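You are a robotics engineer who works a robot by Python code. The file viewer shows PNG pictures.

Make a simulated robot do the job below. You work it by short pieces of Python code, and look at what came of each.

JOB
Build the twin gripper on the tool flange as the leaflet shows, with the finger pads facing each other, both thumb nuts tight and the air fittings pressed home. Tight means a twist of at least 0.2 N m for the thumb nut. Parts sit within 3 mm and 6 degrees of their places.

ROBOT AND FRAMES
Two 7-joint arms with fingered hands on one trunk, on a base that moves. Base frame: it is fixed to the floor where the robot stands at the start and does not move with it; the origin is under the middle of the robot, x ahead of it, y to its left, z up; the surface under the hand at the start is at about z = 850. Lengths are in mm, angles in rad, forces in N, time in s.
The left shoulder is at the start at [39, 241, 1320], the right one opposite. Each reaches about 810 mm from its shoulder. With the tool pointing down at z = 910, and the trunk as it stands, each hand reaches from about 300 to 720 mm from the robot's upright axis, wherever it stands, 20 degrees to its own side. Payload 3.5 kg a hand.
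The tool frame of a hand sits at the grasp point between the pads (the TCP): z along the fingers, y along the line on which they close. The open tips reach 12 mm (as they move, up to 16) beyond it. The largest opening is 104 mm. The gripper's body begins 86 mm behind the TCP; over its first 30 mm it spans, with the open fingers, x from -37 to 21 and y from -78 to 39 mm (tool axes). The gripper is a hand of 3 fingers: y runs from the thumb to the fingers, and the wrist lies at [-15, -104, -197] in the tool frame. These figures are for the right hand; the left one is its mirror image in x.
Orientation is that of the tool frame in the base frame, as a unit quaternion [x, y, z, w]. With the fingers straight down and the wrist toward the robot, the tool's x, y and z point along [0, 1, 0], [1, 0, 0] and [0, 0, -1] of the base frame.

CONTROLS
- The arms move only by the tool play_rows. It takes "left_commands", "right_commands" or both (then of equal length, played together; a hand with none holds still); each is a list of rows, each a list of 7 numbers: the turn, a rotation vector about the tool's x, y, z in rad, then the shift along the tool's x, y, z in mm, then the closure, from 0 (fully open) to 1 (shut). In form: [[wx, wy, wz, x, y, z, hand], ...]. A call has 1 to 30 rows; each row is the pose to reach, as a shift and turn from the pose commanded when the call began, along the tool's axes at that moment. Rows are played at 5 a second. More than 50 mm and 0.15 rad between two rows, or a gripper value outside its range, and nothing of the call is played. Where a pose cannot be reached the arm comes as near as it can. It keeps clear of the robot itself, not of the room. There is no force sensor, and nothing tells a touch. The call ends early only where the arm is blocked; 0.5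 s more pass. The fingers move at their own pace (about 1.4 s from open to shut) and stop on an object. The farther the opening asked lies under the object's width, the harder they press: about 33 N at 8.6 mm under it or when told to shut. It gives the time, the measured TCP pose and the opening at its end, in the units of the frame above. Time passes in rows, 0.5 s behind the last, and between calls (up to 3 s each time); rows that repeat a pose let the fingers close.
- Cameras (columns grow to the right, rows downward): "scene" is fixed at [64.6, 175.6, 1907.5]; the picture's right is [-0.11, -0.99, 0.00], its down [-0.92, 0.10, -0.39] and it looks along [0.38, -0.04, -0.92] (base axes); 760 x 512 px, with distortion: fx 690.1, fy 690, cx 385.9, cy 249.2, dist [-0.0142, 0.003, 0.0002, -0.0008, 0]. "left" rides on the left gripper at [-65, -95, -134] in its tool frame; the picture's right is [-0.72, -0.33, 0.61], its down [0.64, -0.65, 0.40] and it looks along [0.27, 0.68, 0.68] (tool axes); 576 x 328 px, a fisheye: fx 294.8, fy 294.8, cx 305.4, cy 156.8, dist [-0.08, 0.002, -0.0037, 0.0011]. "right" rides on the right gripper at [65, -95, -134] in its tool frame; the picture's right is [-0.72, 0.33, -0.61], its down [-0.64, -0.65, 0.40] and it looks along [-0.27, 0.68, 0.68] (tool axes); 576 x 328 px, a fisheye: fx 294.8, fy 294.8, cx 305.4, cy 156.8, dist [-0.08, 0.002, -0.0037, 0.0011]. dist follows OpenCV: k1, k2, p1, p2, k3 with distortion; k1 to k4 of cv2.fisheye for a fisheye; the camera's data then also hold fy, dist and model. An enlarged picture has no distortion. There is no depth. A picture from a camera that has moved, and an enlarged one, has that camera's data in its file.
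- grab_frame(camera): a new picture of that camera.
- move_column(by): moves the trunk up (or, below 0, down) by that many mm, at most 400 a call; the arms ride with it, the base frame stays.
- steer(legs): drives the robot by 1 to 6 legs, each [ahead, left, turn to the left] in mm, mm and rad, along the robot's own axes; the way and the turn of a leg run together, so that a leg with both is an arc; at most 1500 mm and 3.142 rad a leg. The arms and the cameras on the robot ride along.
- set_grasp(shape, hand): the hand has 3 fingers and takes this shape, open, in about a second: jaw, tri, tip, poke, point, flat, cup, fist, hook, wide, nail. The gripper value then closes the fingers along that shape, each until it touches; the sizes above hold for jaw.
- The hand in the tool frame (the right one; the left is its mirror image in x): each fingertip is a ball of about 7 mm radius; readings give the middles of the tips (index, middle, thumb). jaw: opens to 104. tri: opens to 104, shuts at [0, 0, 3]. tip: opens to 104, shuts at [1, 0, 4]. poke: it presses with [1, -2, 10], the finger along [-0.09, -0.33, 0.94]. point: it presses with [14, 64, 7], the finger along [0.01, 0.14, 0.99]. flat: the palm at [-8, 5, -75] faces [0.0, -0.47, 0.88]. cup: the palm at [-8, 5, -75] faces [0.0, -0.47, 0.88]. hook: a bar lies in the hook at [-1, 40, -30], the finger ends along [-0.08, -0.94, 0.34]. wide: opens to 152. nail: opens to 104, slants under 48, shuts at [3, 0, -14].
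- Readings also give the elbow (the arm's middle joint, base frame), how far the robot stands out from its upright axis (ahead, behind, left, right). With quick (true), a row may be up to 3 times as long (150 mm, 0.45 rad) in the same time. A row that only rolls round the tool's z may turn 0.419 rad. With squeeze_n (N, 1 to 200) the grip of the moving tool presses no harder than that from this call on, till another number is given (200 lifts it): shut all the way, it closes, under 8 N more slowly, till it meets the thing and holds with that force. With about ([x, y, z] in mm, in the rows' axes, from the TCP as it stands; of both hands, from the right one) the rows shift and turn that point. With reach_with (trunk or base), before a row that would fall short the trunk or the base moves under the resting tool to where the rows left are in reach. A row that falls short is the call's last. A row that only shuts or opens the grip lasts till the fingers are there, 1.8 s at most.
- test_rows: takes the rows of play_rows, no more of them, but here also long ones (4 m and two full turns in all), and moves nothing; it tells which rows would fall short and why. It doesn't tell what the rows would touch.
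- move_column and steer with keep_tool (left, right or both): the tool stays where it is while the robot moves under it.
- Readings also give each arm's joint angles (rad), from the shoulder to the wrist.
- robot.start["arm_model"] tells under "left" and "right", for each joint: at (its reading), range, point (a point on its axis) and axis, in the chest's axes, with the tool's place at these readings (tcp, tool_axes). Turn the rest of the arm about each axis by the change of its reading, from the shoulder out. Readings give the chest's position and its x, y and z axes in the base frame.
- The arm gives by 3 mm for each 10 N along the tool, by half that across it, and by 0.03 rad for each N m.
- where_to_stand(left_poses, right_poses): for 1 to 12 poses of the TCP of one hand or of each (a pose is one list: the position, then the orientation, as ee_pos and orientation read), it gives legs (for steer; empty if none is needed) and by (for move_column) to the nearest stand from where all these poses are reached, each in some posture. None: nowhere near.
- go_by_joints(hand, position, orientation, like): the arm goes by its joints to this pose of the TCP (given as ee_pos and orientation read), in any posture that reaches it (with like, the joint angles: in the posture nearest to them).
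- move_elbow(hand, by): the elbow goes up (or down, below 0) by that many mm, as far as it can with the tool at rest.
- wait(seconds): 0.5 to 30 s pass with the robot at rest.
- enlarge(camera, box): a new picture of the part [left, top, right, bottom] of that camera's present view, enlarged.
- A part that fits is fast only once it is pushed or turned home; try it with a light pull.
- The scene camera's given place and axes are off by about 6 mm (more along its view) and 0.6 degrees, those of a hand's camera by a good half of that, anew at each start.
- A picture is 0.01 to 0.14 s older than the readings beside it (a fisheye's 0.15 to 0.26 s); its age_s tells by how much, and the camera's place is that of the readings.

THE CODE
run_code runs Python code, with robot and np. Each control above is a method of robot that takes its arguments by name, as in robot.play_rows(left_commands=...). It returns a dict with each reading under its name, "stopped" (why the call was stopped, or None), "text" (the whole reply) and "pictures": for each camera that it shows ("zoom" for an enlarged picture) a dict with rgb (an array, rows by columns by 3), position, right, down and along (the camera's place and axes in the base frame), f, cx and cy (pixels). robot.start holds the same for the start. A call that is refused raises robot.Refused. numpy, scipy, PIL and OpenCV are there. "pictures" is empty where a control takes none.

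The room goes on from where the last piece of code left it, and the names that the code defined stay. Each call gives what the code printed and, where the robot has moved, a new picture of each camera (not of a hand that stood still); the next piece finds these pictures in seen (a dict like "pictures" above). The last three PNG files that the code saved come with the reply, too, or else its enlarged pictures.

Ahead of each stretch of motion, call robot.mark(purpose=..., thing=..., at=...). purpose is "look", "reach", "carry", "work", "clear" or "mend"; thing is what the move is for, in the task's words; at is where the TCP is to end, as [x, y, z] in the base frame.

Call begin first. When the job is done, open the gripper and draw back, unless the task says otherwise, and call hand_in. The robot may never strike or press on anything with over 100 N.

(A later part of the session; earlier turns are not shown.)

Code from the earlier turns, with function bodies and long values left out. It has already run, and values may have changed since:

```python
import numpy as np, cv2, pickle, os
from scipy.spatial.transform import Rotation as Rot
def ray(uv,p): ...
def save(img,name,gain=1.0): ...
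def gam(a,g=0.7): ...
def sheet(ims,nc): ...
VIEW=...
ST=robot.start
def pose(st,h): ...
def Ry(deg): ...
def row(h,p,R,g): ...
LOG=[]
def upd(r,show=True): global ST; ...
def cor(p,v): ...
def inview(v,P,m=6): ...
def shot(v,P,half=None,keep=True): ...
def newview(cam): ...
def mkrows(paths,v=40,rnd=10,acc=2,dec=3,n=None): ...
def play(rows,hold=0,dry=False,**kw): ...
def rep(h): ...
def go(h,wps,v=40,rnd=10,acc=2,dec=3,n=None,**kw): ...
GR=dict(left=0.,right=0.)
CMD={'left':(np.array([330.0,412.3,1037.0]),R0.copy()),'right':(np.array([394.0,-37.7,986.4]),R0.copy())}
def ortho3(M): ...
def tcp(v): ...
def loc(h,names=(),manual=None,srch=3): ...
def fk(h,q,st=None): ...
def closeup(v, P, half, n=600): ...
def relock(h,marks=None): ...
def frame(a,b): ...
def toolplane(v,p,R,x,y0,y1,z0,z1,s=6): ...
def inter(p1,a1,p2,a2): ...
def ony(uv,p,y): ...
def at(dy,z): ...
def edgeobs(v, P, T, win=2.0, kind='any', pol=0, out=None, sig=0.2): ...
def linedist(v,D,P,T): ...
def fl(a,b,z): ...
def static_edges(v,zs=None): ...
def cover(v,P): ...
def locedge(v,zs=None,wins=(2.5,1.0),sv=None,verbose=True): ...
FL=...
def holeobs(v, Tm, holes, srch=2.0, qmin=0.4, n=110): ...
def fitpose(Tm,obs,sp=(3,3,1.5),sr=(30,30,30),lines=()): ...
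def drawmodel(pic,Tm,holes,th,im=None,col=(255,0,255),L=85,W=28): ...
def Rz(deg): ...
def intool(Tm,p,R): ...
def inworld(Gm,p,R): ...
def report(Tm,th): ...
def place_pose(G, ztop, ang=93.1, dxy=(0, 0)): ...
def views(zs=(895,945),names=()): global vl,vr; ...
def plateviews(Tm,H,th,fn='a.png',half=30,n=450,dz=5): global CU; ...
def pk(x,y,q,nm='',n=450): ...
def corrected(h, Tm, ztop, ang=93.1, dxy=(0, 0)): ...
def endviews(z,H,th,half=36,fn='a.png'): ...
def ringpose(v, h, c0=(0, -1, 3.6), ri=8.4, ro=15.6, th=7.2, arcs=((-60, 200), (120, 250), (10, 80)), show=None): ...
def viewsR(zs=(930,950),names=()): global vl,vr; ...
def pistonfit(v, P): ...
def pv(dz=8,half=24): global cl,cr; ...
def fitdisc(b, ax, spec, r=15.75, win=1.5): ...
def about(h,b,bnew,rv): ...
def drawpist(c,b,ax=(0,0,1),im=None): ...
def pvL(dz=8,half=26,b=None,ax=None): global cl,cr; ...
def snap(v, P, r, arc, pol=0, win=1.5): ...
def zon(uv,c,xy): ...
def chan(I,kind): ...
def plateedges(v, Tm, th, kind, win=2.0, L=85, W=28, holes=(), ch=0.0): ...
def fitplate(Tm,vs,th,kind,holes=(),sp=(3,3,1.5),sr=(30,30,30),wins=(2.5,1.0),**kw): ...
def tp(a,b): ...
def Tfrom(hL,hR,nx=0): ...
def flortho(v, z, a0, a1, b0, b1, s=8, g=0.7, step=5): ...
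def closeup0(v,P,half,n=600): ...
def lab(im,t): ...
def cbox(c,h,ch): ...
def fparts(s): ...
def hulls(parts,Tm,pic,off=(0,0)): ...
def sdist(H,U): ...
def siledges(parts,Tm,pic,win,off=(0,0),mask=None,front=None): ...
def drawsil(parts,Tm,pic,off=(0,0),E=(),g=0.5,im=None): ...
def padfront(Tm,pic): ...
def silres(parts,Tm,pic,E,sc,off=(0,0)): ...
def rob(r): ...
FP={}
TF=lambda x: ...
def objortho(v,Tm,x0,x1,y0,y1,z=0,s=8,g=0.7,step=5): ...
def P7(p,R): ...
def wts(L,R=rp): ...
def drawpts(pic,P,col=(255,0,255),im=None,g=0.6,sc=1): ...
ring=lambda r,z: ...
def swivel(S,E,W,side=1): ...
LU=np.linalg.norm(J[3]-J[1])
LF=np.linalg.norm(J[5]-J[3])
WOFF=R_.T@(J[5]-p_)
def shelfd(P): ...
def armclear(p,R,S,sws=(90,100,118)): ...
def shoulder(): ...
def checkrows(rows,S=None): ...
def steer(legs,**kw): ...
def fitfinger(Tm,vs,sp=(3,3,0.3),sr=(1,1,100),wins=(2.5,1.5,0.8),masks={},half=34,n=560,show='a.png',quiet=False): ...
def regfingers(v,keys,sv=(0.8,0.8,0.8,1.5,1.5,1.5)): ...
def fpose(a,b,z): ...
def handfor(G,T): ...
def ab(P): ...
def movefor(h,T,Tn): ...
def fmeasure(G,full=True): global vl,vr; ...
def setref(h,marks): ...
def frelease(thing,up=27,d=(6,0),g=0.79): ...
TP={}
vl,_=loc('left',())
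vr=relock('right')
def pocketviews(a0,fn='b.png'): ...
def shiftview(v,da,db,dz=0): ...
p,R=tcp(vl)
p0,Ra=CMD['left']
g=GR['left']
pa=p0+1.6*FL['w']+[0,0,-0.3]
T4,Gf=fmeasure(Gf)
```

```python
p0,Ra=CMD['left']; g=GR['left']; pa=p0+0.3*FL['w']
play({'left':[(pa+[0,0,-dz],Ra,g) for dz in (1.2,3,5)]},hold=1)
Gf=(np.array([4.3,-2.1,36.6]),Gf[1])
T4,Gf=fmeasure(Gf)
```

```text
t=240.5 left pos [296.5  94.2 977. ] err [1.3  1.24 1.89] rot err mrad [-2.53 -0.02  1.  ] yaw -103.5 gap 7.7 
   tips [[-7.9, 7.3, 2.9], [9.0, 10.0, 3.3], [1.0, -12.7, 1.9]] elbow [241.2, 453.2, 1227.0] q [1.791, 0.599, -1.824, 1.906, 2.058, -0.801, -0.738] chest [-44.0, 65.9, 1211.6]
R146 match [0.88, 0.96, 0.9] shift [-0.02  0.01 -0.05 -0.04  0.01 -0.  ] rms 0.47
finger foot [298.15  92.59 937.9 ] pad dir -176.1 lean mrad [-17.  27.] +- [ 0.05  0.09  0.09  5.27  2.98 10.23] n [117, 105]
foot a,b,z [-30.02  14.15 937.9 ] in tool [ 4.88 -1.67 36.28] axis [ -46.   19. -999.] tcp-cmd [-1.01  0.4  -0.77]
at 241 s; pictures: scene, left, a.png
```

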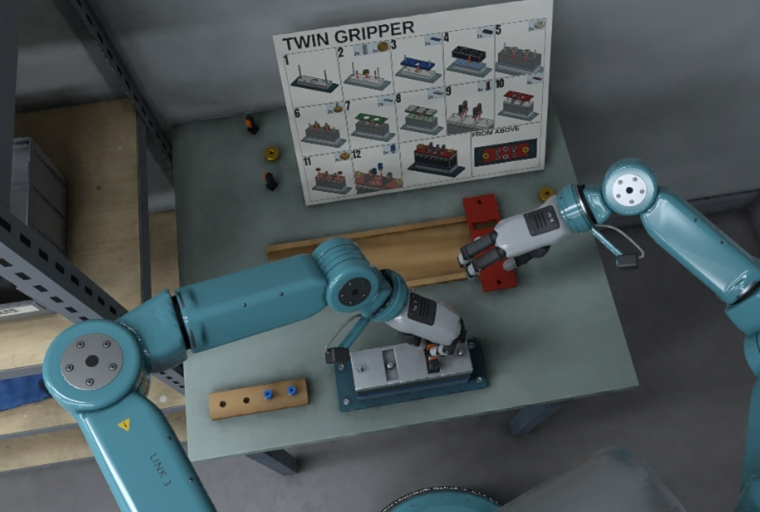

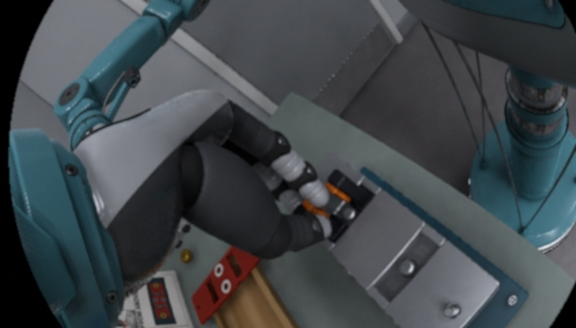

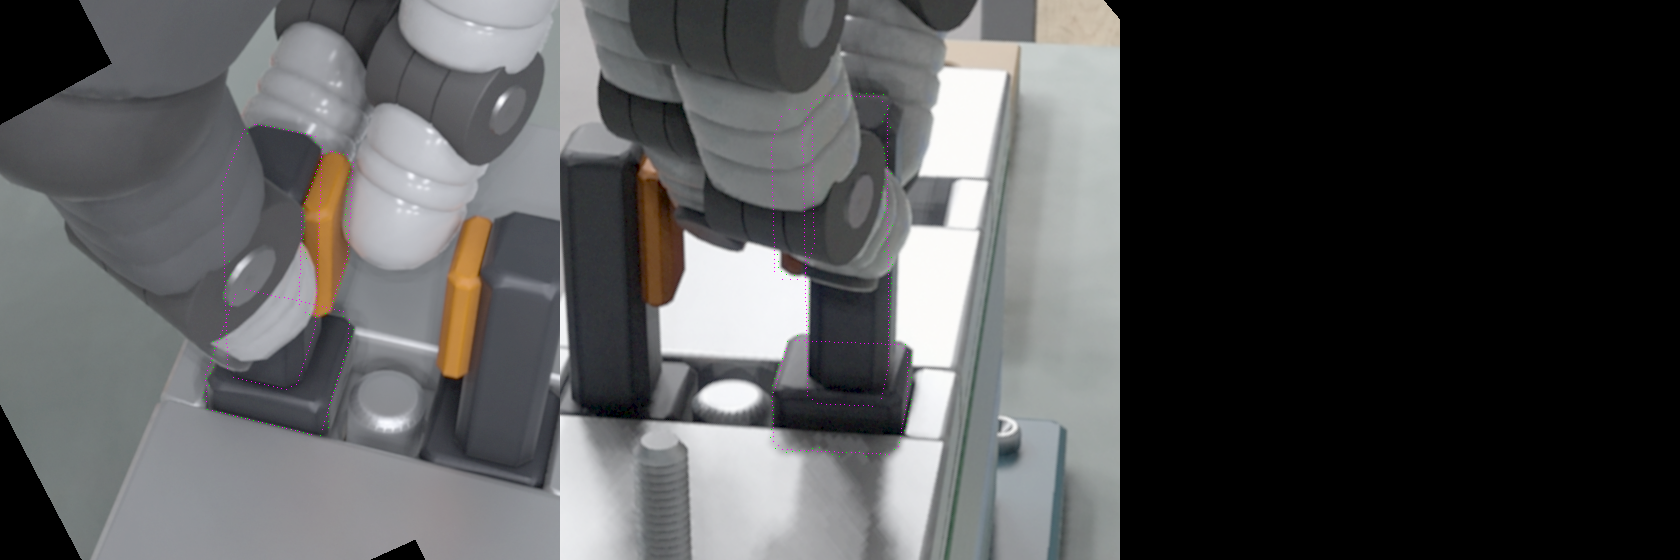

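```python
p0,Rc=CMD['left']; g=GR['left']; pa=p0-0.4*FL['w']
play({'left':[(pa+[0,0,-dz],Rc,g) for dz in (1.5,3.5,5.3)]})
frelease('second finger',d=(5,2),g=0.81)
vl,_=loc('left',()); locedge(vl,(947,957)); vr=relock('right')
TP['Rf']=fitfinger(fpose(-30,13.8,933.2),[vl,vr],sp=(2,2,2),sr=(20,20,60),wins=(2,1.2,0.8)); print(ab(TP['Rf'][0]))
T_=fitfinger(TP['Rn'],[vl,vr],sp=(2,2,2),sr=(20,20,60),wins=(2,1.2,0.8),show='b.png'); print(ab(T_[0]))
```

```text
t=241.4 left pos [294.1  92.2 970.8] err [-0.71 -0.74  0.99] rot err mrad [-2.53 -0.02  1.  ] yaw -103.5 gap 7.8 
   tips [[-7.9, 7.3, 2.9], [9.0, 10.0, 3.3], [1.0, -12.7, 1.9]] elbow [237.6, 455.2, 1225.7] q [1.78, 0.599, -1.827, 1.908, 2.047, -0.792, -0.738] chest [-44.2, 65.9, 1211.6]
t=244.2 left pos [301.1  95.3 997.4] err [1.29 0.36 0.59] rot err mrad [-2.53 -0.02  1.  ] yaw -103.5 gap 17.9 
   tips [[-8.4, 17.1, 3.9], [9.4, 17.0, 4.0], [0.8, -17.5, 2.6]] elbow [237.8, 454.3, 1240.1] q [1.857, 0.604, -1.813, 1.902, 2.124, -0.834, -0.745] chest [-42.1, 64.5, 1206.5]
L147 e [ 0.59  1.87  0.76 -0.27  1.13  0.52] tcp [300.5   95.21 997.17] tcp-cmd [0.69 0.26 0.36] rot [-1.95 -0.41  1.27]
     long1:1:0.39 short1:5:-0.06 long-1:14:0.04 short-1:3:-0.18 stud1:10:0.01 stud1:10:0.63 stud-1:9:0.00 stud-1:10:-0.85
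R148 match [0.87, 0.95, 0.9] shift [ 0.12 -0.04 -0.02 -0.06 -0.06 -0.09] rms 0.48
finger foot [298.39  92.22 933.81] pad dir -177.8 lean mrad [-6. -0.] +- [0.04 0.12 0.1  8.82 2.78 8.48] n [116, 116]
[-30.4   14.37 933.81]
finger foot [269.94  92.68 933.72] pad dir -0.5 lean mrad [ 17. -62.] +- [ 0.05  0.12  0.09  8.33  3.25 10.8 ] n [89, 154]
[-28.4  -14.01 933.72]
at 244 s; pictures: scene, left, a.png, b.png
```

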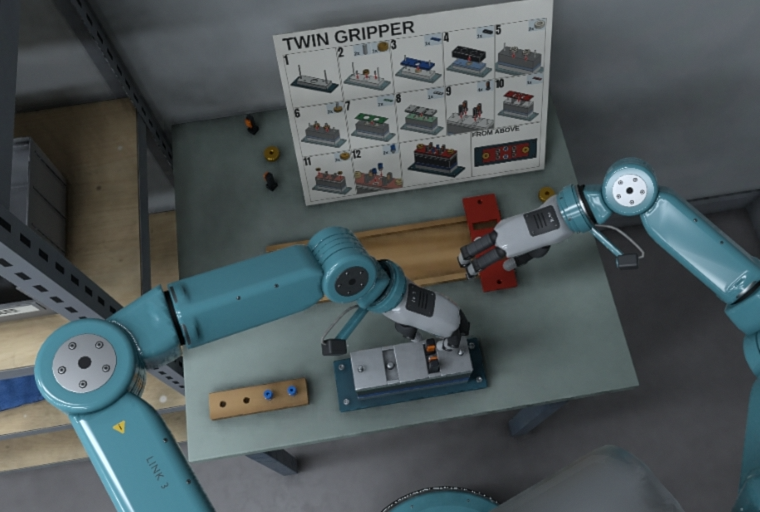

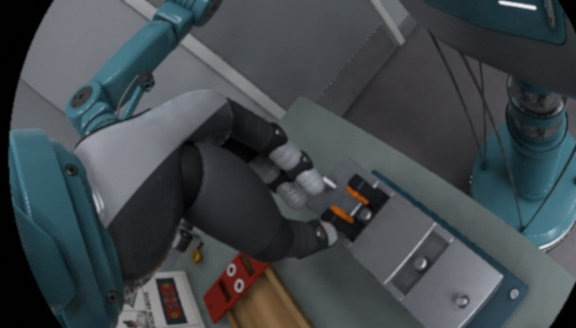

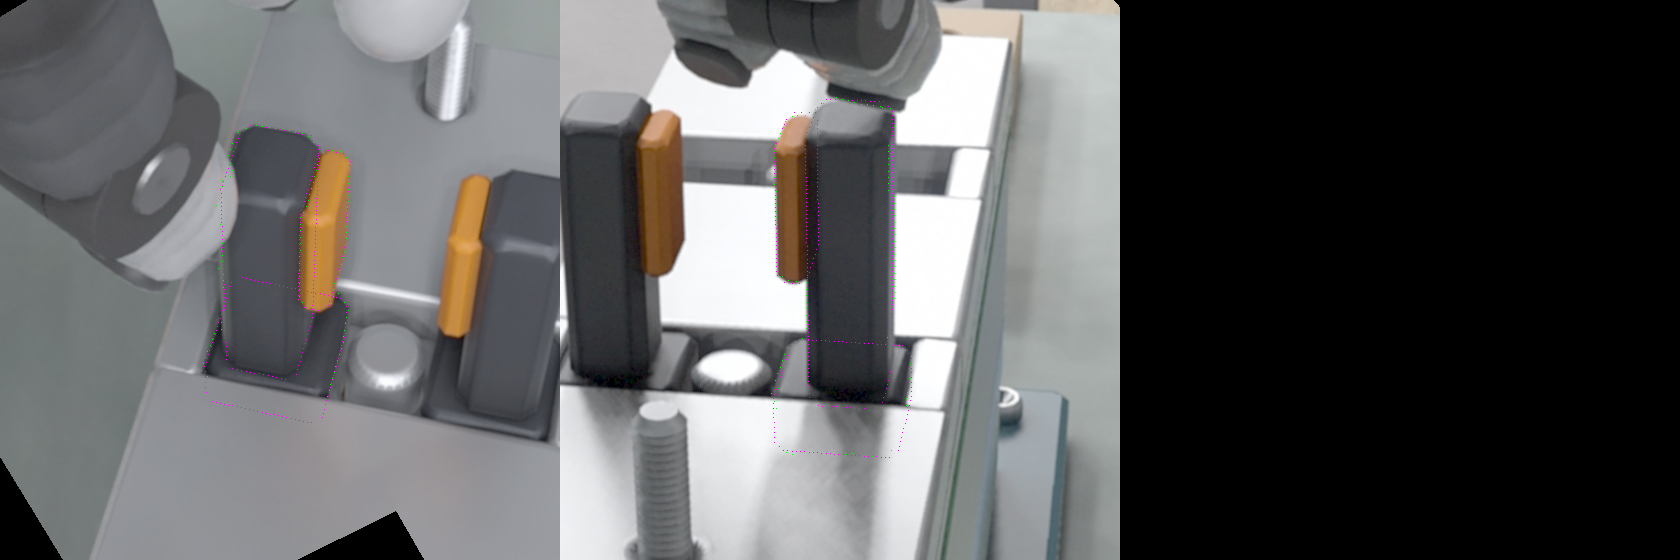

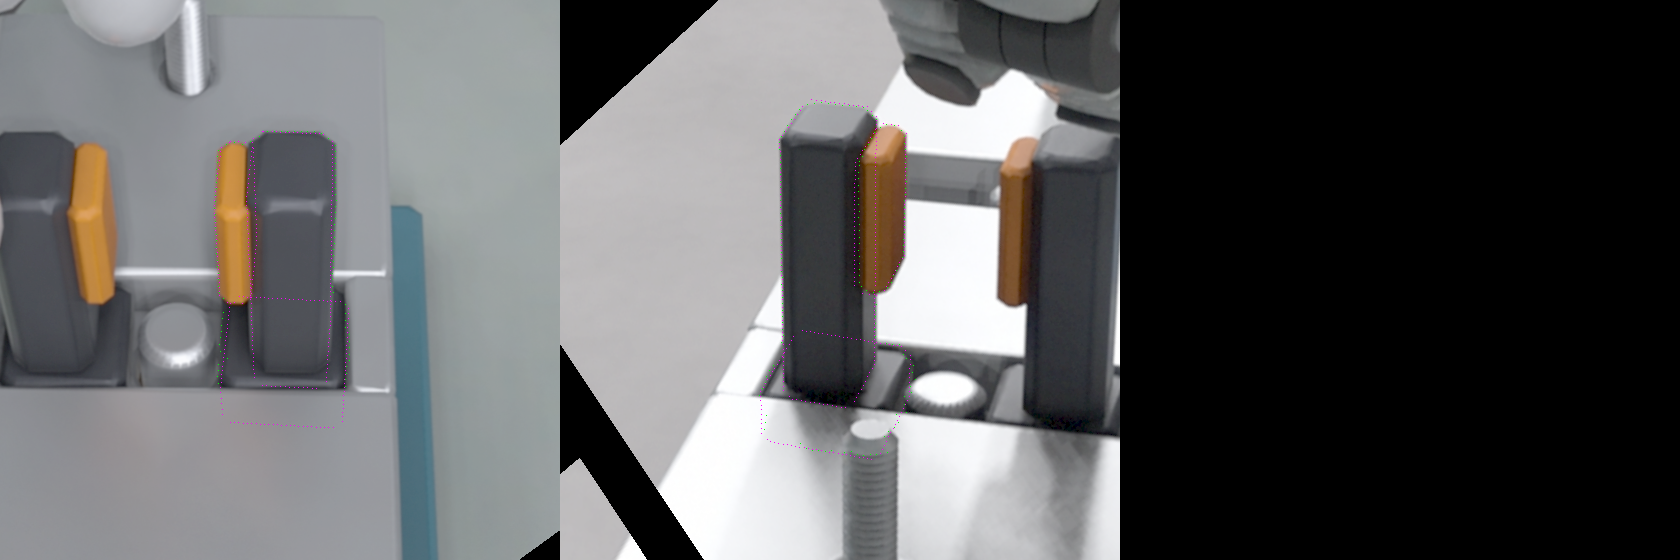

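```python
cl=closeup(vl,np.array([30,70,740.]),230,800); cr=closeup(vr,np.array([30,70,800.]),230,800)
cl=closeup0(vl,np.array([30,70,740.]),230,800); cr=closeup0(vr,np.array([30,70,800.]),230,800)
save(sheet([gam(cl['rgb'],0.55),gam(cr['rgb'],0.7)],2),'a.png')
```

```text
at 244 s; pictures: a.png
```

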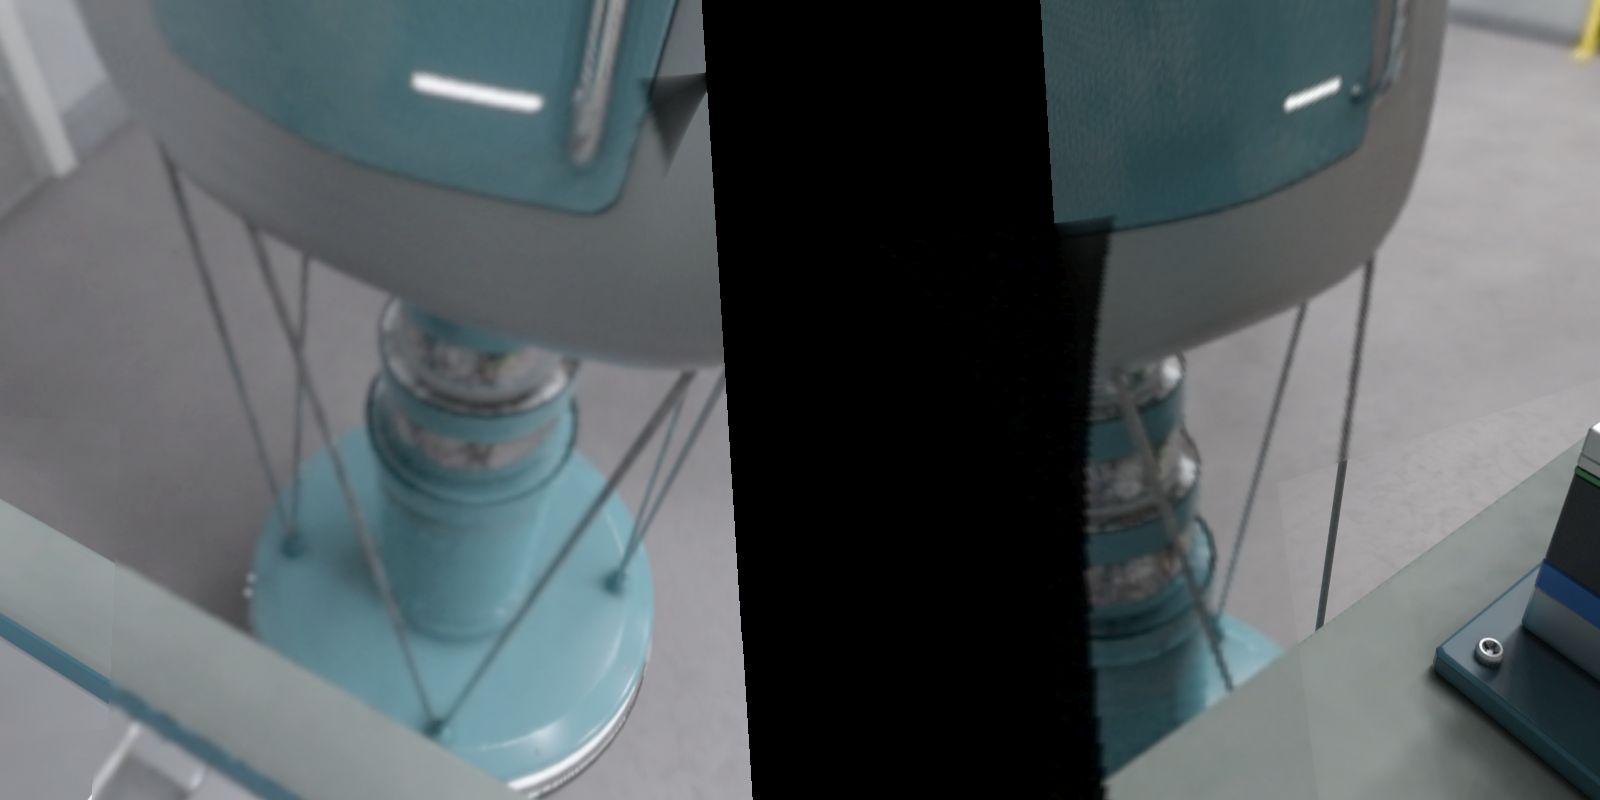

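```python
def plane(c,u1,u2): n=np.cross(ray(u1,c)[0],ray(u2,c)[0]); return n,n@c['position']
for A_,B_ in [(((440,725),(690,375)),((520,625),(570,262))),(((432,718),(250,228)),((430,688),(325,400)))]:
    n1,d1=plane(cl,*A_); n2,d2=plane(cr,*B_)
    print([np.linalg.solve(np.array([n1,n2,[0,0,1]]),[d1,d2,z]).round() for z in (250,600,800,850,900)])
print(ST['chest position'],shoulder())
```

```text
[array([ 84., 133., 250.]), array([ 48., 177., 600.]), array([ 27., 202., 800.]), array([ 22., 208., 850.]), array([ 16., 214., 900.])]
[array([ 74., 145., 250.]), array([ 63.,  63., 600.]), array([ 56.,  17., 800.]), array([ 55.,   5., 850.]), array([ 53.,  -7., 900.])]
[-42.1, 64.5, 1206.5] [ -22.26  305.   1203.96]
at 244 s; pictures: none, as the robot has not moved
```

```python
F1=FP['f1'].copy(); F1[2]=140.6; yw=F1[2]-180; Rl=Rot.from_euler('y',-10,degrees=True).as_matrix()@Ry(yw)
gp=np.r_[F1[:2],882.5]; tg=gp-Rl@np.array([0.1,1.4,3.3]); hv=tg+[-2,0,23]; print(tg,hv)
S=shoulder(); S1=S+[133,0,0]
print('grip',armclear(tg,Rl,S1),'hover',armclear(hv,Rl,S1))
land=np.array([724,346,926.]); print('land',armclear(land,Ry(yw),S1))
wps=[((380,128,1000),-88,0.8),((520,245,965),-55,0.8),(land-[133,0,0],yw,0.8)]
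rows=mkrows({'left':wps},v=44,rnd=18,acc=2,dec=3)['left']; print([armclear(p,R,S)[1].min() for p,R,g in rows]); play({'left':rows},dry=True)
print([armclear(land-[x,0,0],Ry(yw),S1-[x,0,0])[1] for x in (133,100,66,33,0)])
```

```text
[754.39 348.7  885.55] [752.39 348.7  908.55]
grip (np.float64(569.4669366243984), array([16., 16., 22.])) hover (np.float64(562.4859089835167), array([2., 2., 9.]))
land (np.float64(560.834402447527), array([0., 1., 8.]))
[np.float64(55.0), np.float64(56.0), np.float64(56.0), np.float64(59.0), np.float64(61.0), np.float64(53.0), np.float64(46.0), np.float64(37.0), np.float64(30.0), np.float64(26.0), np.float64(27.0), np.float64(28.0)]
12 rows: every row is in reach
[array([28., 28., 33.]), array([25., 26., 30.]), array([ 7.,  7., 11.]), array([-2., -1.,  7.]), array([0., 1., 8.])]
at 244 s; pictures: scene
```

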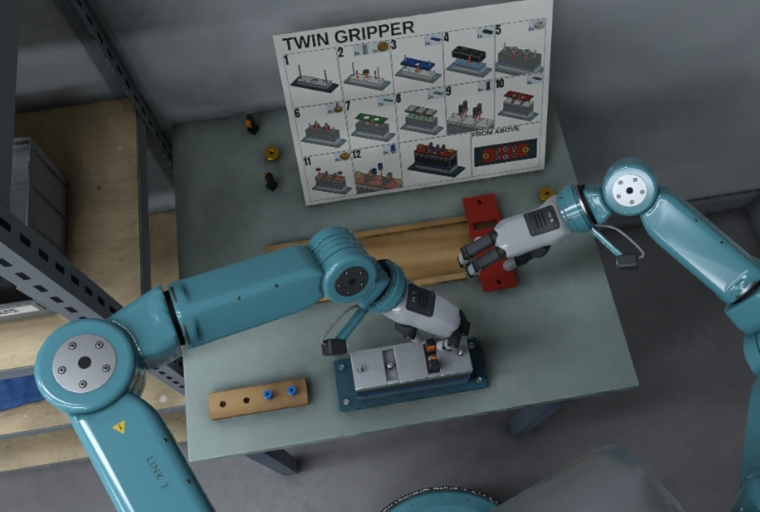

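```python
ST1=np.array([135,-28,0.]); S1=S+ST1
print('grip',armclear(tg,Rl,S1),'hover',armclear(hv,Rl,S1))
land=np.array([724,343,926.]); print('land',armclear(land,Ry(yw),S1))
wps=[((380,128,1000),-88,0.8),((535,255,965),-55,0.8),((590,335,935),yw,0.8),(land-ST1,yw,0.8)]
rows=mkrows({'left':wps},v=44,rnd=18,acc=2,dec=3)['left']; print([float(armclear(p,R,S)[1].min()) for p,R,g in rows]); play({'left':rows},dry=True)
print([armclear(land-ST1*x,Ry(yw),S1-ST1*x)[1] for x in (1,.75,.5,.25,0)])
# reach test of the grip pose, shifted back by the step
print(robot.test_rows(left_commands=[row('left',*x) for x in rows]+[row('left',hv-ST1,Rl,0.8),row('left',tg-ST1,Rl,0.8),row('left',tg-ST1+[4,0,0],Rl,0.8),row('left',tg-ST1+[8,0,0],Rl,0.8)])['text'][:300],len(rows))
```

```text
grip (np.float64(574.2259095554243), array([42., 42., 46.])) hover (np.float64(567.3104979650832), array([25., 26., 31.]))
land (np.float64(564.7503714277359), array([23., 24., 30.]))
[55.0, 56.0, 56.0, 58.0, 60.0, 55.0, 47.0, 42.0, 35.0, 30.0, 25.0, 18.0, 16.0]
13 rows: every row is in reach
[array([16., 16., 20.]), array([23., 23., 28.]), array([16., 16., 19.]), array([14., 15., 21.]), array([23., 24., 30.])]
every row is in reach
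left fingertips at the last pose, as now bent (base frame): [[636.0, 361.0, 885.0], [647.0, 374.0, 887.0], [614.0, 389.0, 882.0]] 13
at 244 s; pictures: scene
```

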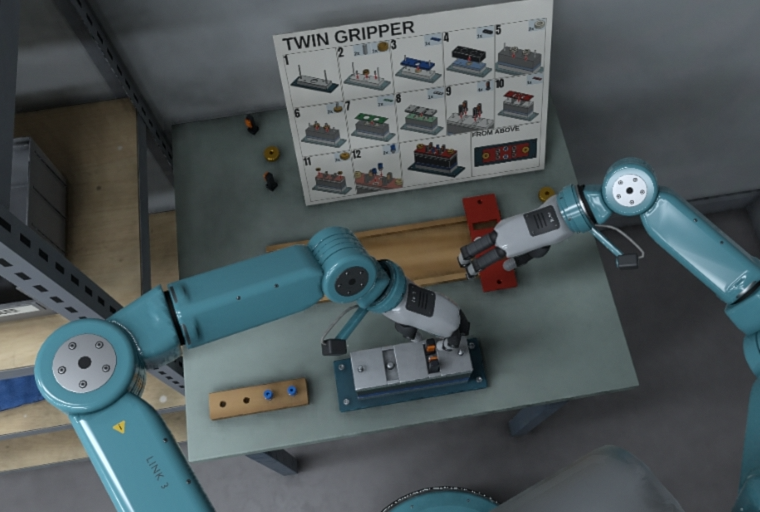

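```python
robot.mark(purpose='reach',thing='third finger',at=[754.,349.,886.])
play({'left':rows})
print('elbow',ST['left_elbow'])
assert ST['left_elbow'][1]<465
steer([[135.,-28.,0.]])
vl,_=loc('left',()); p,R=regfingers(vl,('f1','f2'))
T1_=fitfinger(TF(FP['f1']),[vl],sp=(3,3,0.01))
```

```text
t=247.2 left pos [590.1 366.1 929.7] err [ 1.1 -4.9  3.7] rot err mrad [ 1.71 -3.62 -3.24] yaw -39.4 gap 18.7 
   tips [[-7.8, 17.7, 3.8], [8.3, 17.8, 4.5], [0.8, -17.5, 2.6]] elbow [241.8, 446.0, 1177.7] q [1.602, 0.578, -1.742, 0.682, 2.155, -0.859, -0.801] chest [-43.5, 62.1, 1210.6]
elbow [241.8, 446.0, 1177.7]
STOPPED: stopped in leg 1: the robot was blocked; the commanded pose is now the measured one
turn -0.0005036765017223084 chest [-46.3, 62.9, 1210.0] stopped in leg 1: the robot was blocked; the commanded pose is now the measured one
t=249.5 left pos [587.4 365.1 927.4] err [ 0.92 -5.69  1.4 ] rot err mrad [-0.1  -4.47 -0.07] yaw -39.4 gap 18.7 
   tips [[-7.8, 17.7, 3.8], [8.3, 17.8, 4.5], [0.8, -17.5, 2.6]] elbow [242.8, 445.7, 1179.3] q [1.599, 0.581, -1.744, 0.695, 2.147, -0.85, -0.789] chest [-46.3, 62.9, 1210.0]
t=249.5 right pos [393.4  -8.3 994.9] err [ 3.12 -2.41 -0.11] rot err mrad [ 3.25 -4.66 -2.38] yaw 97.0 gap 50.8 
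   tips [[8.7, 32.3, 3.6], [-9.0, 33.3, 3.8], [0.3, -33.8, 3.6]] elbow [206.2, -337.8, 1100.9] q [1.21, 0.653, -1.054, 1.522, 2.046, -1.161, -1.073] chest [-46.3, 62.9, 1210.0]
finger foot [753.53 346.29 850.  ] pad dir 143.8 lean mrad [ 0. -0.] +- [ 0.85  0.38  0.01  1.    1.   93.11] n [13]
finger foot [637.6  320.88 850.  ] pad dir 47.0 lean mrad [-0. -0.] +- [ 0.08  0.05  0.01  0.97  0.99 13.6 ] n [96]
e [-0.7   0.07  1.38 -0.09 -0.94  2.79] rms 2.09 tcp [585.88 366.84 928.81] tcp-cmd [-0.6  -3.96  2.81]
finger foot [754.69 346.43 850.  ] pad dir 153.3 lean mrad [-0.  0.] +- [ 1.1   0.47  0.01  1.    1.   57.72] n [17]
at 249 s; pictures: scene, left, a.png
```

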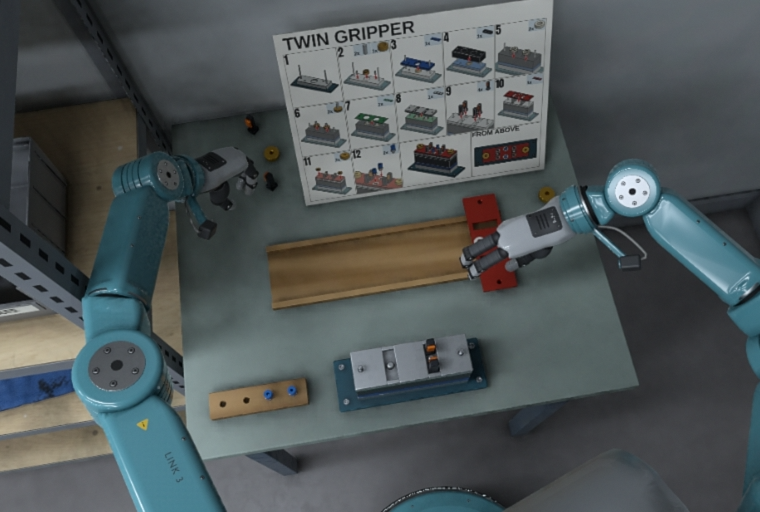

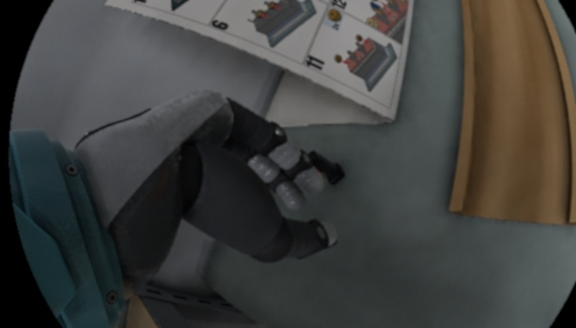

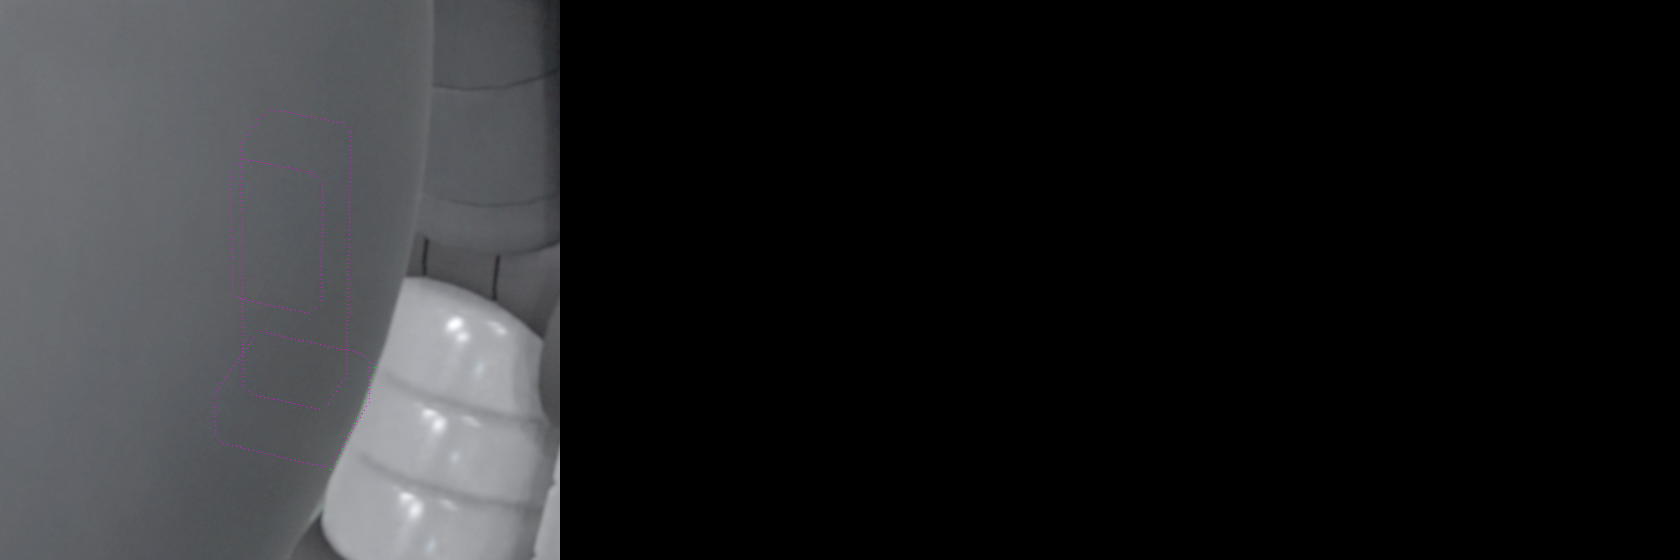

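```python
newview('scene'); vr,_=loc('right',())
p,R,J=fk('left',ST['left_joint angles']); print(J.round())
post=np.array([[343,501,z] for z in np.arange(850,1400,10.)]+[[378,503,z] for z in np.arange(850,1400,10.)]+[[x,501+(x-343)*0.052,z] for x in np.arange(343,780,10.) for z in (1190,1222)])
z=robot.enlarge(camera='scene',box=[0,150,300,420])['pictures']['zoom']; cz=cor(z,'S')
im=drawpts(cz,post,g=0.6,sc=2); im=drawpts(cz,J[3]+np.linspace(0,1,20)[:,None]*(J[5]-J[3]),(255,255,0),im,sc=2); save(im,'a.png')
c=closeup0(vr,np.array([350,470,1130.]),220,900); print(inview(vr,[350,470,1130.]))
for X in [(350,470,1130),(300,460,1180),(420,470,1150),(350,490,1050)]:
    if inview(vr,X): shot(vr,np.array(X,float))
c=closeup0(vr,np.array([350,470,1130.]),220,900); im=drawpts(c,post,g=0.7); save(im,'b.png')
```

```text
[[ -26.  236. 1208.]
 [ -26.  303. 1208.]
 [  49.  353. 1201.]
 [ 240.  445. 1178.]
 [ 330.  464. 1163.]
 [ 515.  444. 1125.]
 [ 541.  423. 1081.]]
True
at 249 s; pictures: a.png, b.png
```

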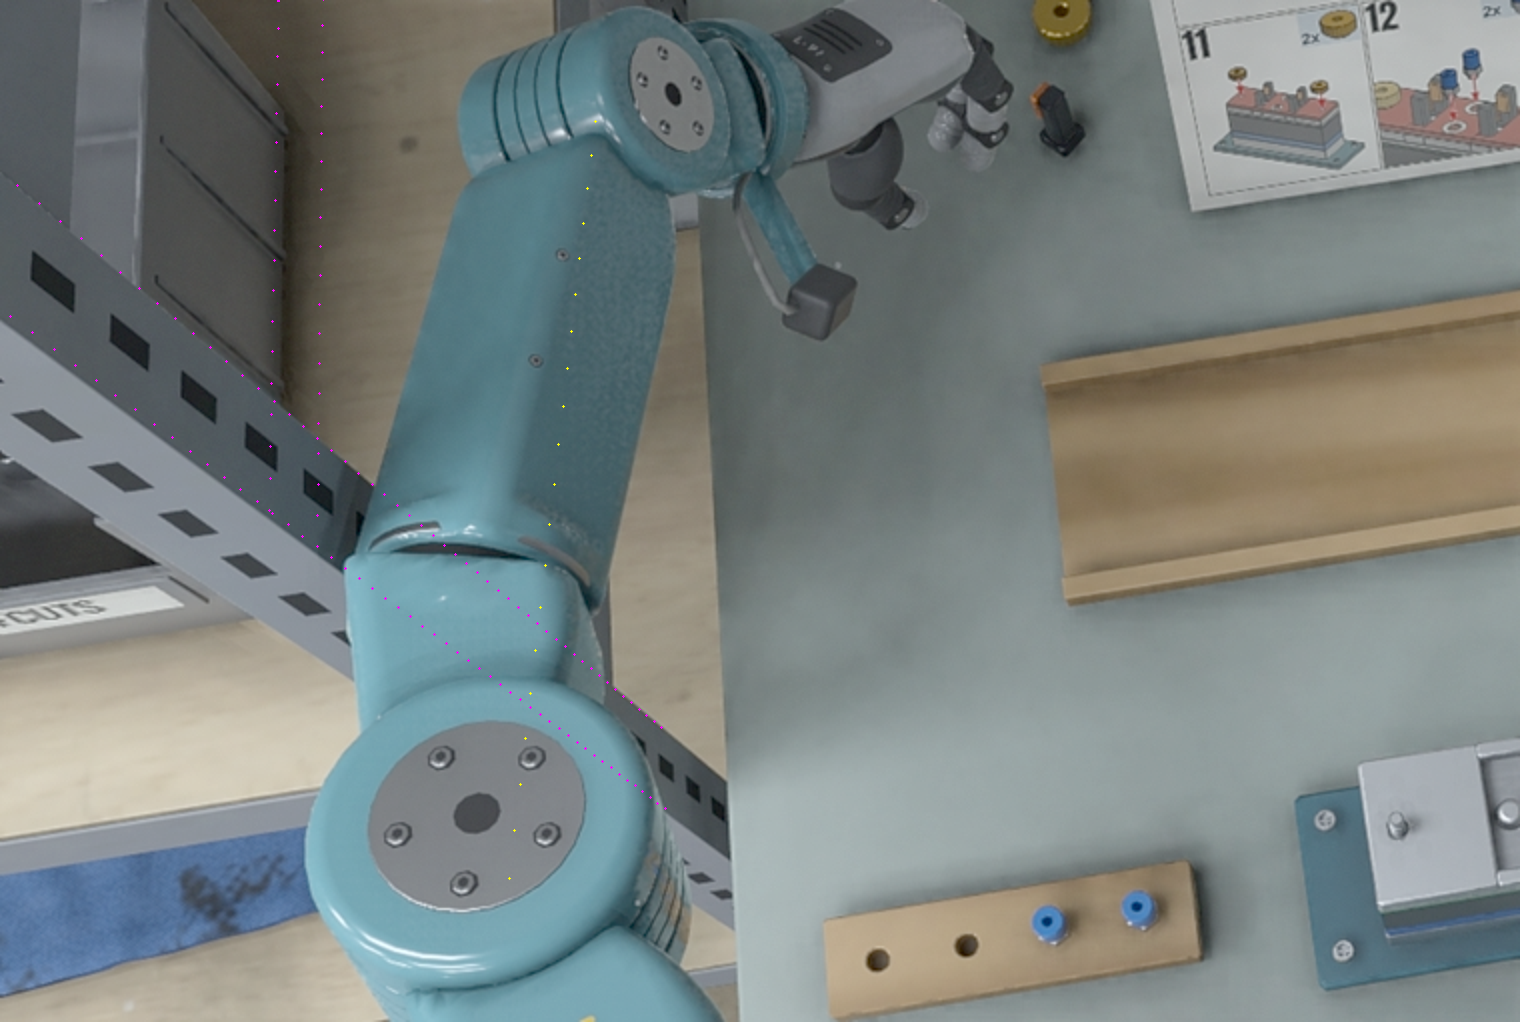

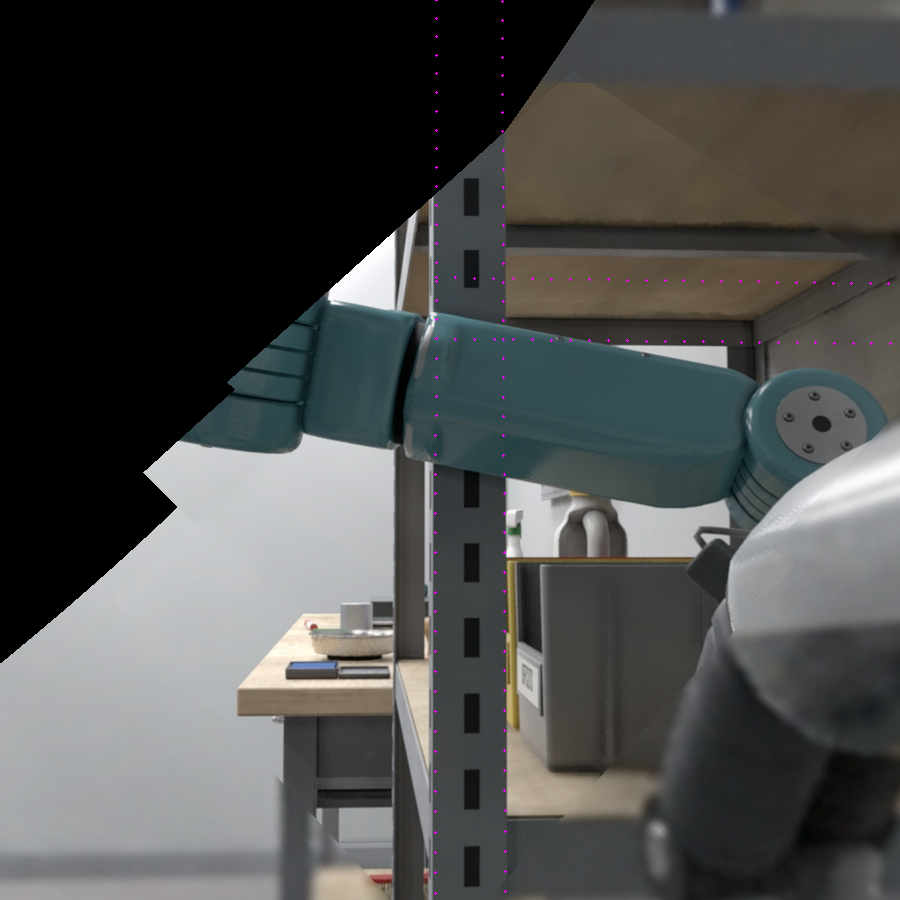

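```python
BOX=[((-1,0,0),(36,35,2000)),((0,0,920),(440,500,950)),((0,0,1330),(440,500,1380)),((405,0,0),(440,35,2000))]
def armclear(p,R,S,sws=(90,100,118)):
    W=p+R@WOFF; d=np.linalg.norm(W-S); u=(W-S)/d; a=(LU**2-LF**2+d*d)/(2*d); h=np.sqrt(max(LU**2-a*a,0))
    dn=np.array([0,0,-1.]); dn-=u*(u@dn); dn/=np.linalg.norm(dn); o=-np.cross(dn,u); out=[]; t=np.linspace(0,1,30)[:,None]
    for sw in np.radians(sws):
        n=np.cos(sw)*dn+np.sin(sw)*o; E=S+a*u+h*n; c=[shelfd(E)[0]-46,shelfd(W)[0]-55]
        for X in (S,W):
            l=(X-E)/np.linalg.norm(X-E); m=n-l*(n@l); m/=np.linalg.norm(m); A=E+28.7*m; A=A+(X-A)/np.linalg.norm(X-A)*60
            c.append(shelfd(A+t*(X-A)).min()-40)
        out.append(min(c))
    return d,np.round(out)
for L in LOG:
    p,R,J=fk('left',L['left_joint angles'],L); sw=swivel(J[1],J[3],J[5]); c=armclear(p,R,J[1],(sw,))[1][0]
    if c<25: print(L['time'],p.round(),'sw %.0f'%sw,'clear',c,L['stopped'])
S=shoulder(); ST1=np.array([138,-28,0.]); S1=S+ST1; sws=(40,50,60,95)
p0=CMD['left'][0]=np.array(ST['left_ee_pos']); print('now',armclear(p0,Ry(yw),S,sws))
print([armclear(p0+ST1*x,Ry(yw),S+ST1*x,sws)[1] for x in (.25,.5,.75,1)])
print('grip',armclear(tg,Rl,S1,sws),'hover',armclear(hv,Rl,S1,sws))
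```

```text
70.7 [468. 312. 916.] sw 51 clear 12.0 None
73.0 [466. 329. 885.] sw 40 clear 17.0 None
110.2 [570. 394. 879.] sw 118 clear -2.0 None
111.8 [569. 391. 862.] sw 119 clear 0.0 None
113.2 [567. 392. 861.] sw 119 clear 0.0 None
114.3 [569. 391. 878.] sw 117 clear -1.0 None
209.2 [661. 462. 905.] sw 111 clear -6.0 None
210.6 [662. 463. 887.] sw 111 clear -1.0 None
211.4 [663. 463. 886.] sw 110 clear 1.0 None
213.2 [662. 462. 901.] sw 110 clear -4.0 None
215.5 [618. 462. 900.] sw 110 clear -1.0 stopped in leg 1: the robot was blocked; the commanded pose is now the measured one
247.2 [590. 367. 931.] sw 101 clear -2.0 None
249.5 [587. 366. 928.] sw 101 clear -2.0 stopped in leg 1: the robot was blocked; the commanded pose is now the measured one
Traceback (most recent call last):
  File "code181", line 16, in <module>
    p0=CMD['left'][0]=np.array(ST['left_ee_pos']); print('now',armclear(p0,Ry(yw),S,sws))
       ~~~~~~~~~~~^^^
TypeError: 'tuple' object does not support item assignment
at 249 s; pictures: none, as the robot has not moved
```

```python
def resync(h):
    p,R=pose(ST,h); CMD[h]=(np.array(p),np.array(R))
resync('left'); resync('right')
p0=CMD['left'][0]; print('now',armclear(p0,Ry(yw),S,sws))
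print([armclear(p0+ST1*x,Ry(yw),S+ST1*x,sws)[1] for x in (.25,.5,.75,1)])
print('grip',armclear(tg,Rl,S1,sws),'hover',armclear(hv,Rl,S1,sws))
```

```text
now (np.float64(566.2442868472571), array([23., 15.,  9., -0.]))
[array([31., 22., 14.,  3.]), array([39., 29., 22., 11.]), array([49., 40., 32., 23.]), array([67., 59., 52., 42.])]
grip (np.float64(576.4451779959361), array([73., 66., 61., 57.])) hover (np.float64(569.3910634021548), array([63., 55., 49., 42.]))
at 249 s; pictures: none, as the robot has not moved
```

```python
robot.mark(purpose='mend',thing='left forearm at the shelf post',at=[587.,366.,927.])
r=robot.move_elbow(hand='left',by=-72.); upd(r,False); rep('left')
def nowclear():
    p,R,J=fk('left',ST['left_joint angles']); sw=swivel(J[1],J[3],J[5]); print('swivel %.0f'%sw,'clear',armclear(p,R,J[1],(sw,))); return sw
sw=nowclear()
```

```text
STOPPED: stopped (left hand): the arm was blocked; the commanded pose is now the measured one
t=250.4 left pos [589.4 364.7 926.7] err [ 2.  -0.4 -0.7] rot err mrad [1.8  0.86 1.81] yaw -39.4 gap 18.7 
   tips [[-7.8, 17.7, 3.8], [8.3, 17.8, 4.5], [0.8, -17.5, 2.6]] elbow [244.5, 445.2, 1172.4] q [1.58, 0.579, -1.689, 0.696, 2.091, -0.86, -0.771] chest [-45.0, 63.3, 1211.1]
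swivel 98 clear (np.float64(564.9000703361525), array([-1.]))
at 250 s; pictures: scene
```

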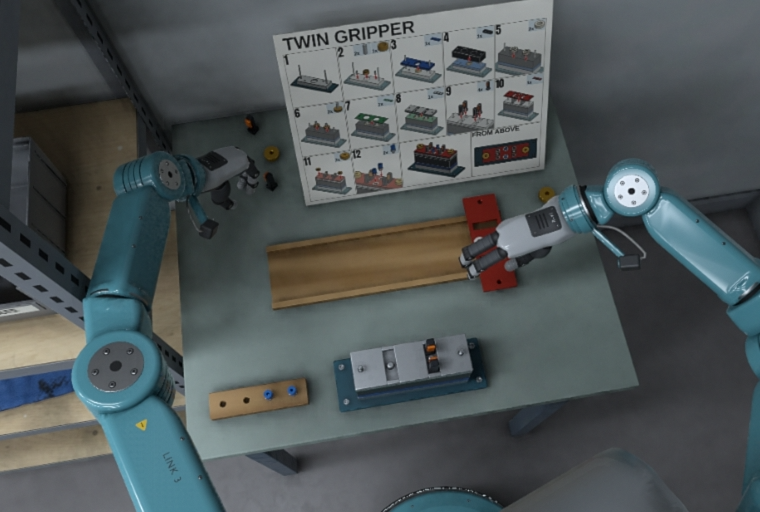

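```python
resync('left'); S=shoulder(); pre=np.array([596,337,927.]); ST1=np.array([135,-8,0.]); S1=S+ST1
print([armclear(pre+ST1*x,Ry(yw),S+ST1*x)[1] for x in (0,.15,.3,.5,.75,1)],'grip',armclear(tg,Rl,S1),'hover',armclear(hv,Rl,S1))
go('left',[(pre,yw)],v=12,acc=1.5,dec=1.5)
nowclear()
```

```text
[array([18., 18., 24.]), array([16., 17., 23.]), array([16., 17., 24.]), array([19., 20., 27.]), array([29., 30., 38.]), array([37., 38., 45.])] grip (np.float64(573.2463172566917), array([42., 42., 47.])) hover (np.float64(566.1094416367404), array([25., 26., 32.]))
t=251.6 left pos [597.1 337.2 927.4] err [1.1 0.2 0.4] rot err mrad [-0.95 -2.66  3.9 ] yaw -39.4 gap 18.7 
   tips [[-7.8, 17.7, 3.8], [8.3, 17.8, 4.5], [0.8, -17.5, 2.6]] elbow [251.2, 433.8, 1174.3] q [1.583, 0.529, -1.693, 0.696, 2.058, -0.841, -0.71] chest [-44.7, 64.1, 1211.0]
swivel 98 clear (np.float64(564.9006995571818), array([15.]))
at 252 s; pictures: scene, left
```

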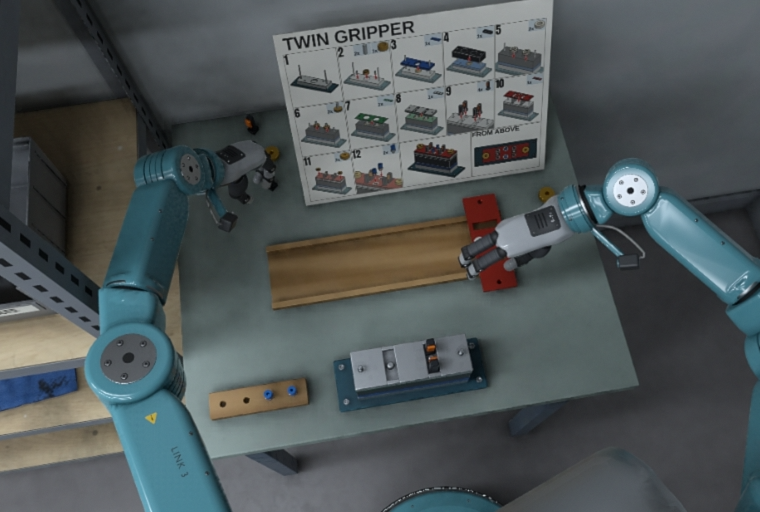

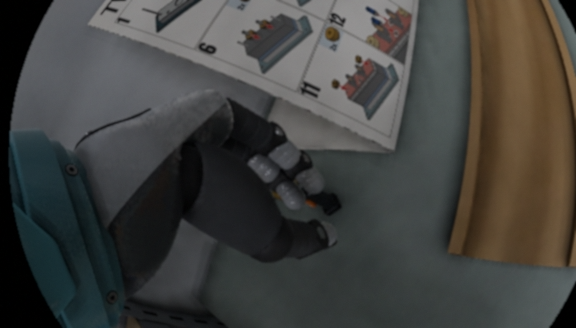

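```python
robot.mark(purpose='reach',thing='third finger',at=[754.,349.,886.])
r=steer([[135.,-10.,0.]]); nowclear()
if r['stopped']: resync('left'); resync('right')
vl,_=loc('left',()); p,R=tcp(vl); print(p)
T1_=fitfinger(TF(FP['f1']),[vl],sp=(4,4,0.01),wins=(3.5,2,1))
```

```text
turn -0.002015843161090164 chest [92.7, 54.4, 1210.0] None
t=253.2 left pos [733.8 326.6 927.3] err [0.23 0.45 0.3 ] rot err mrad [-2.76 -3.51  3.25] yaw -39.5 gap 18.7 
   tips [[-7.8, 17.7, 3.8], [8.3, 17.8, 4.5], [0.8, -17.5, 2.6]] elbow [383.4, 422.8, 1173.3] q [1.583, 0.527, -1.693, 0.691, 2.059, -0.845, -0.712] chest [92.7, 54.4, 1210.0]
t=253.2 right pos [531.2 -17.  995.5] err [0.92 1.74 0.6 ] rot err mrad [-2.19  3.8   2.8 ] yaw 96.8 gap 50.8 
   tips [[8.7, 32.3, 3.6], [-9.0, 33.3, 3.8], [0.3, -33.8, 3.6]] elbow [341.6, -350.1, 1099.4] q [1.21, 0.651, -1.054, 1.522, 2.044, -1.161, -1.075] chest [92.7, 54.4, 1210.0]
swivel 98 clear (np.float64(565.2576413469333), array([36.]))
[733.51 326.8  927.09]
finger foot [757.18 348.4  850.  ] pad dir 140.4 lean mrad [-0. -0.] +- [ 0.08  0.06  0.01  0.98  0.99 15.44] n [76]
at 253 s; pictures: scene, right, left, a.png
```

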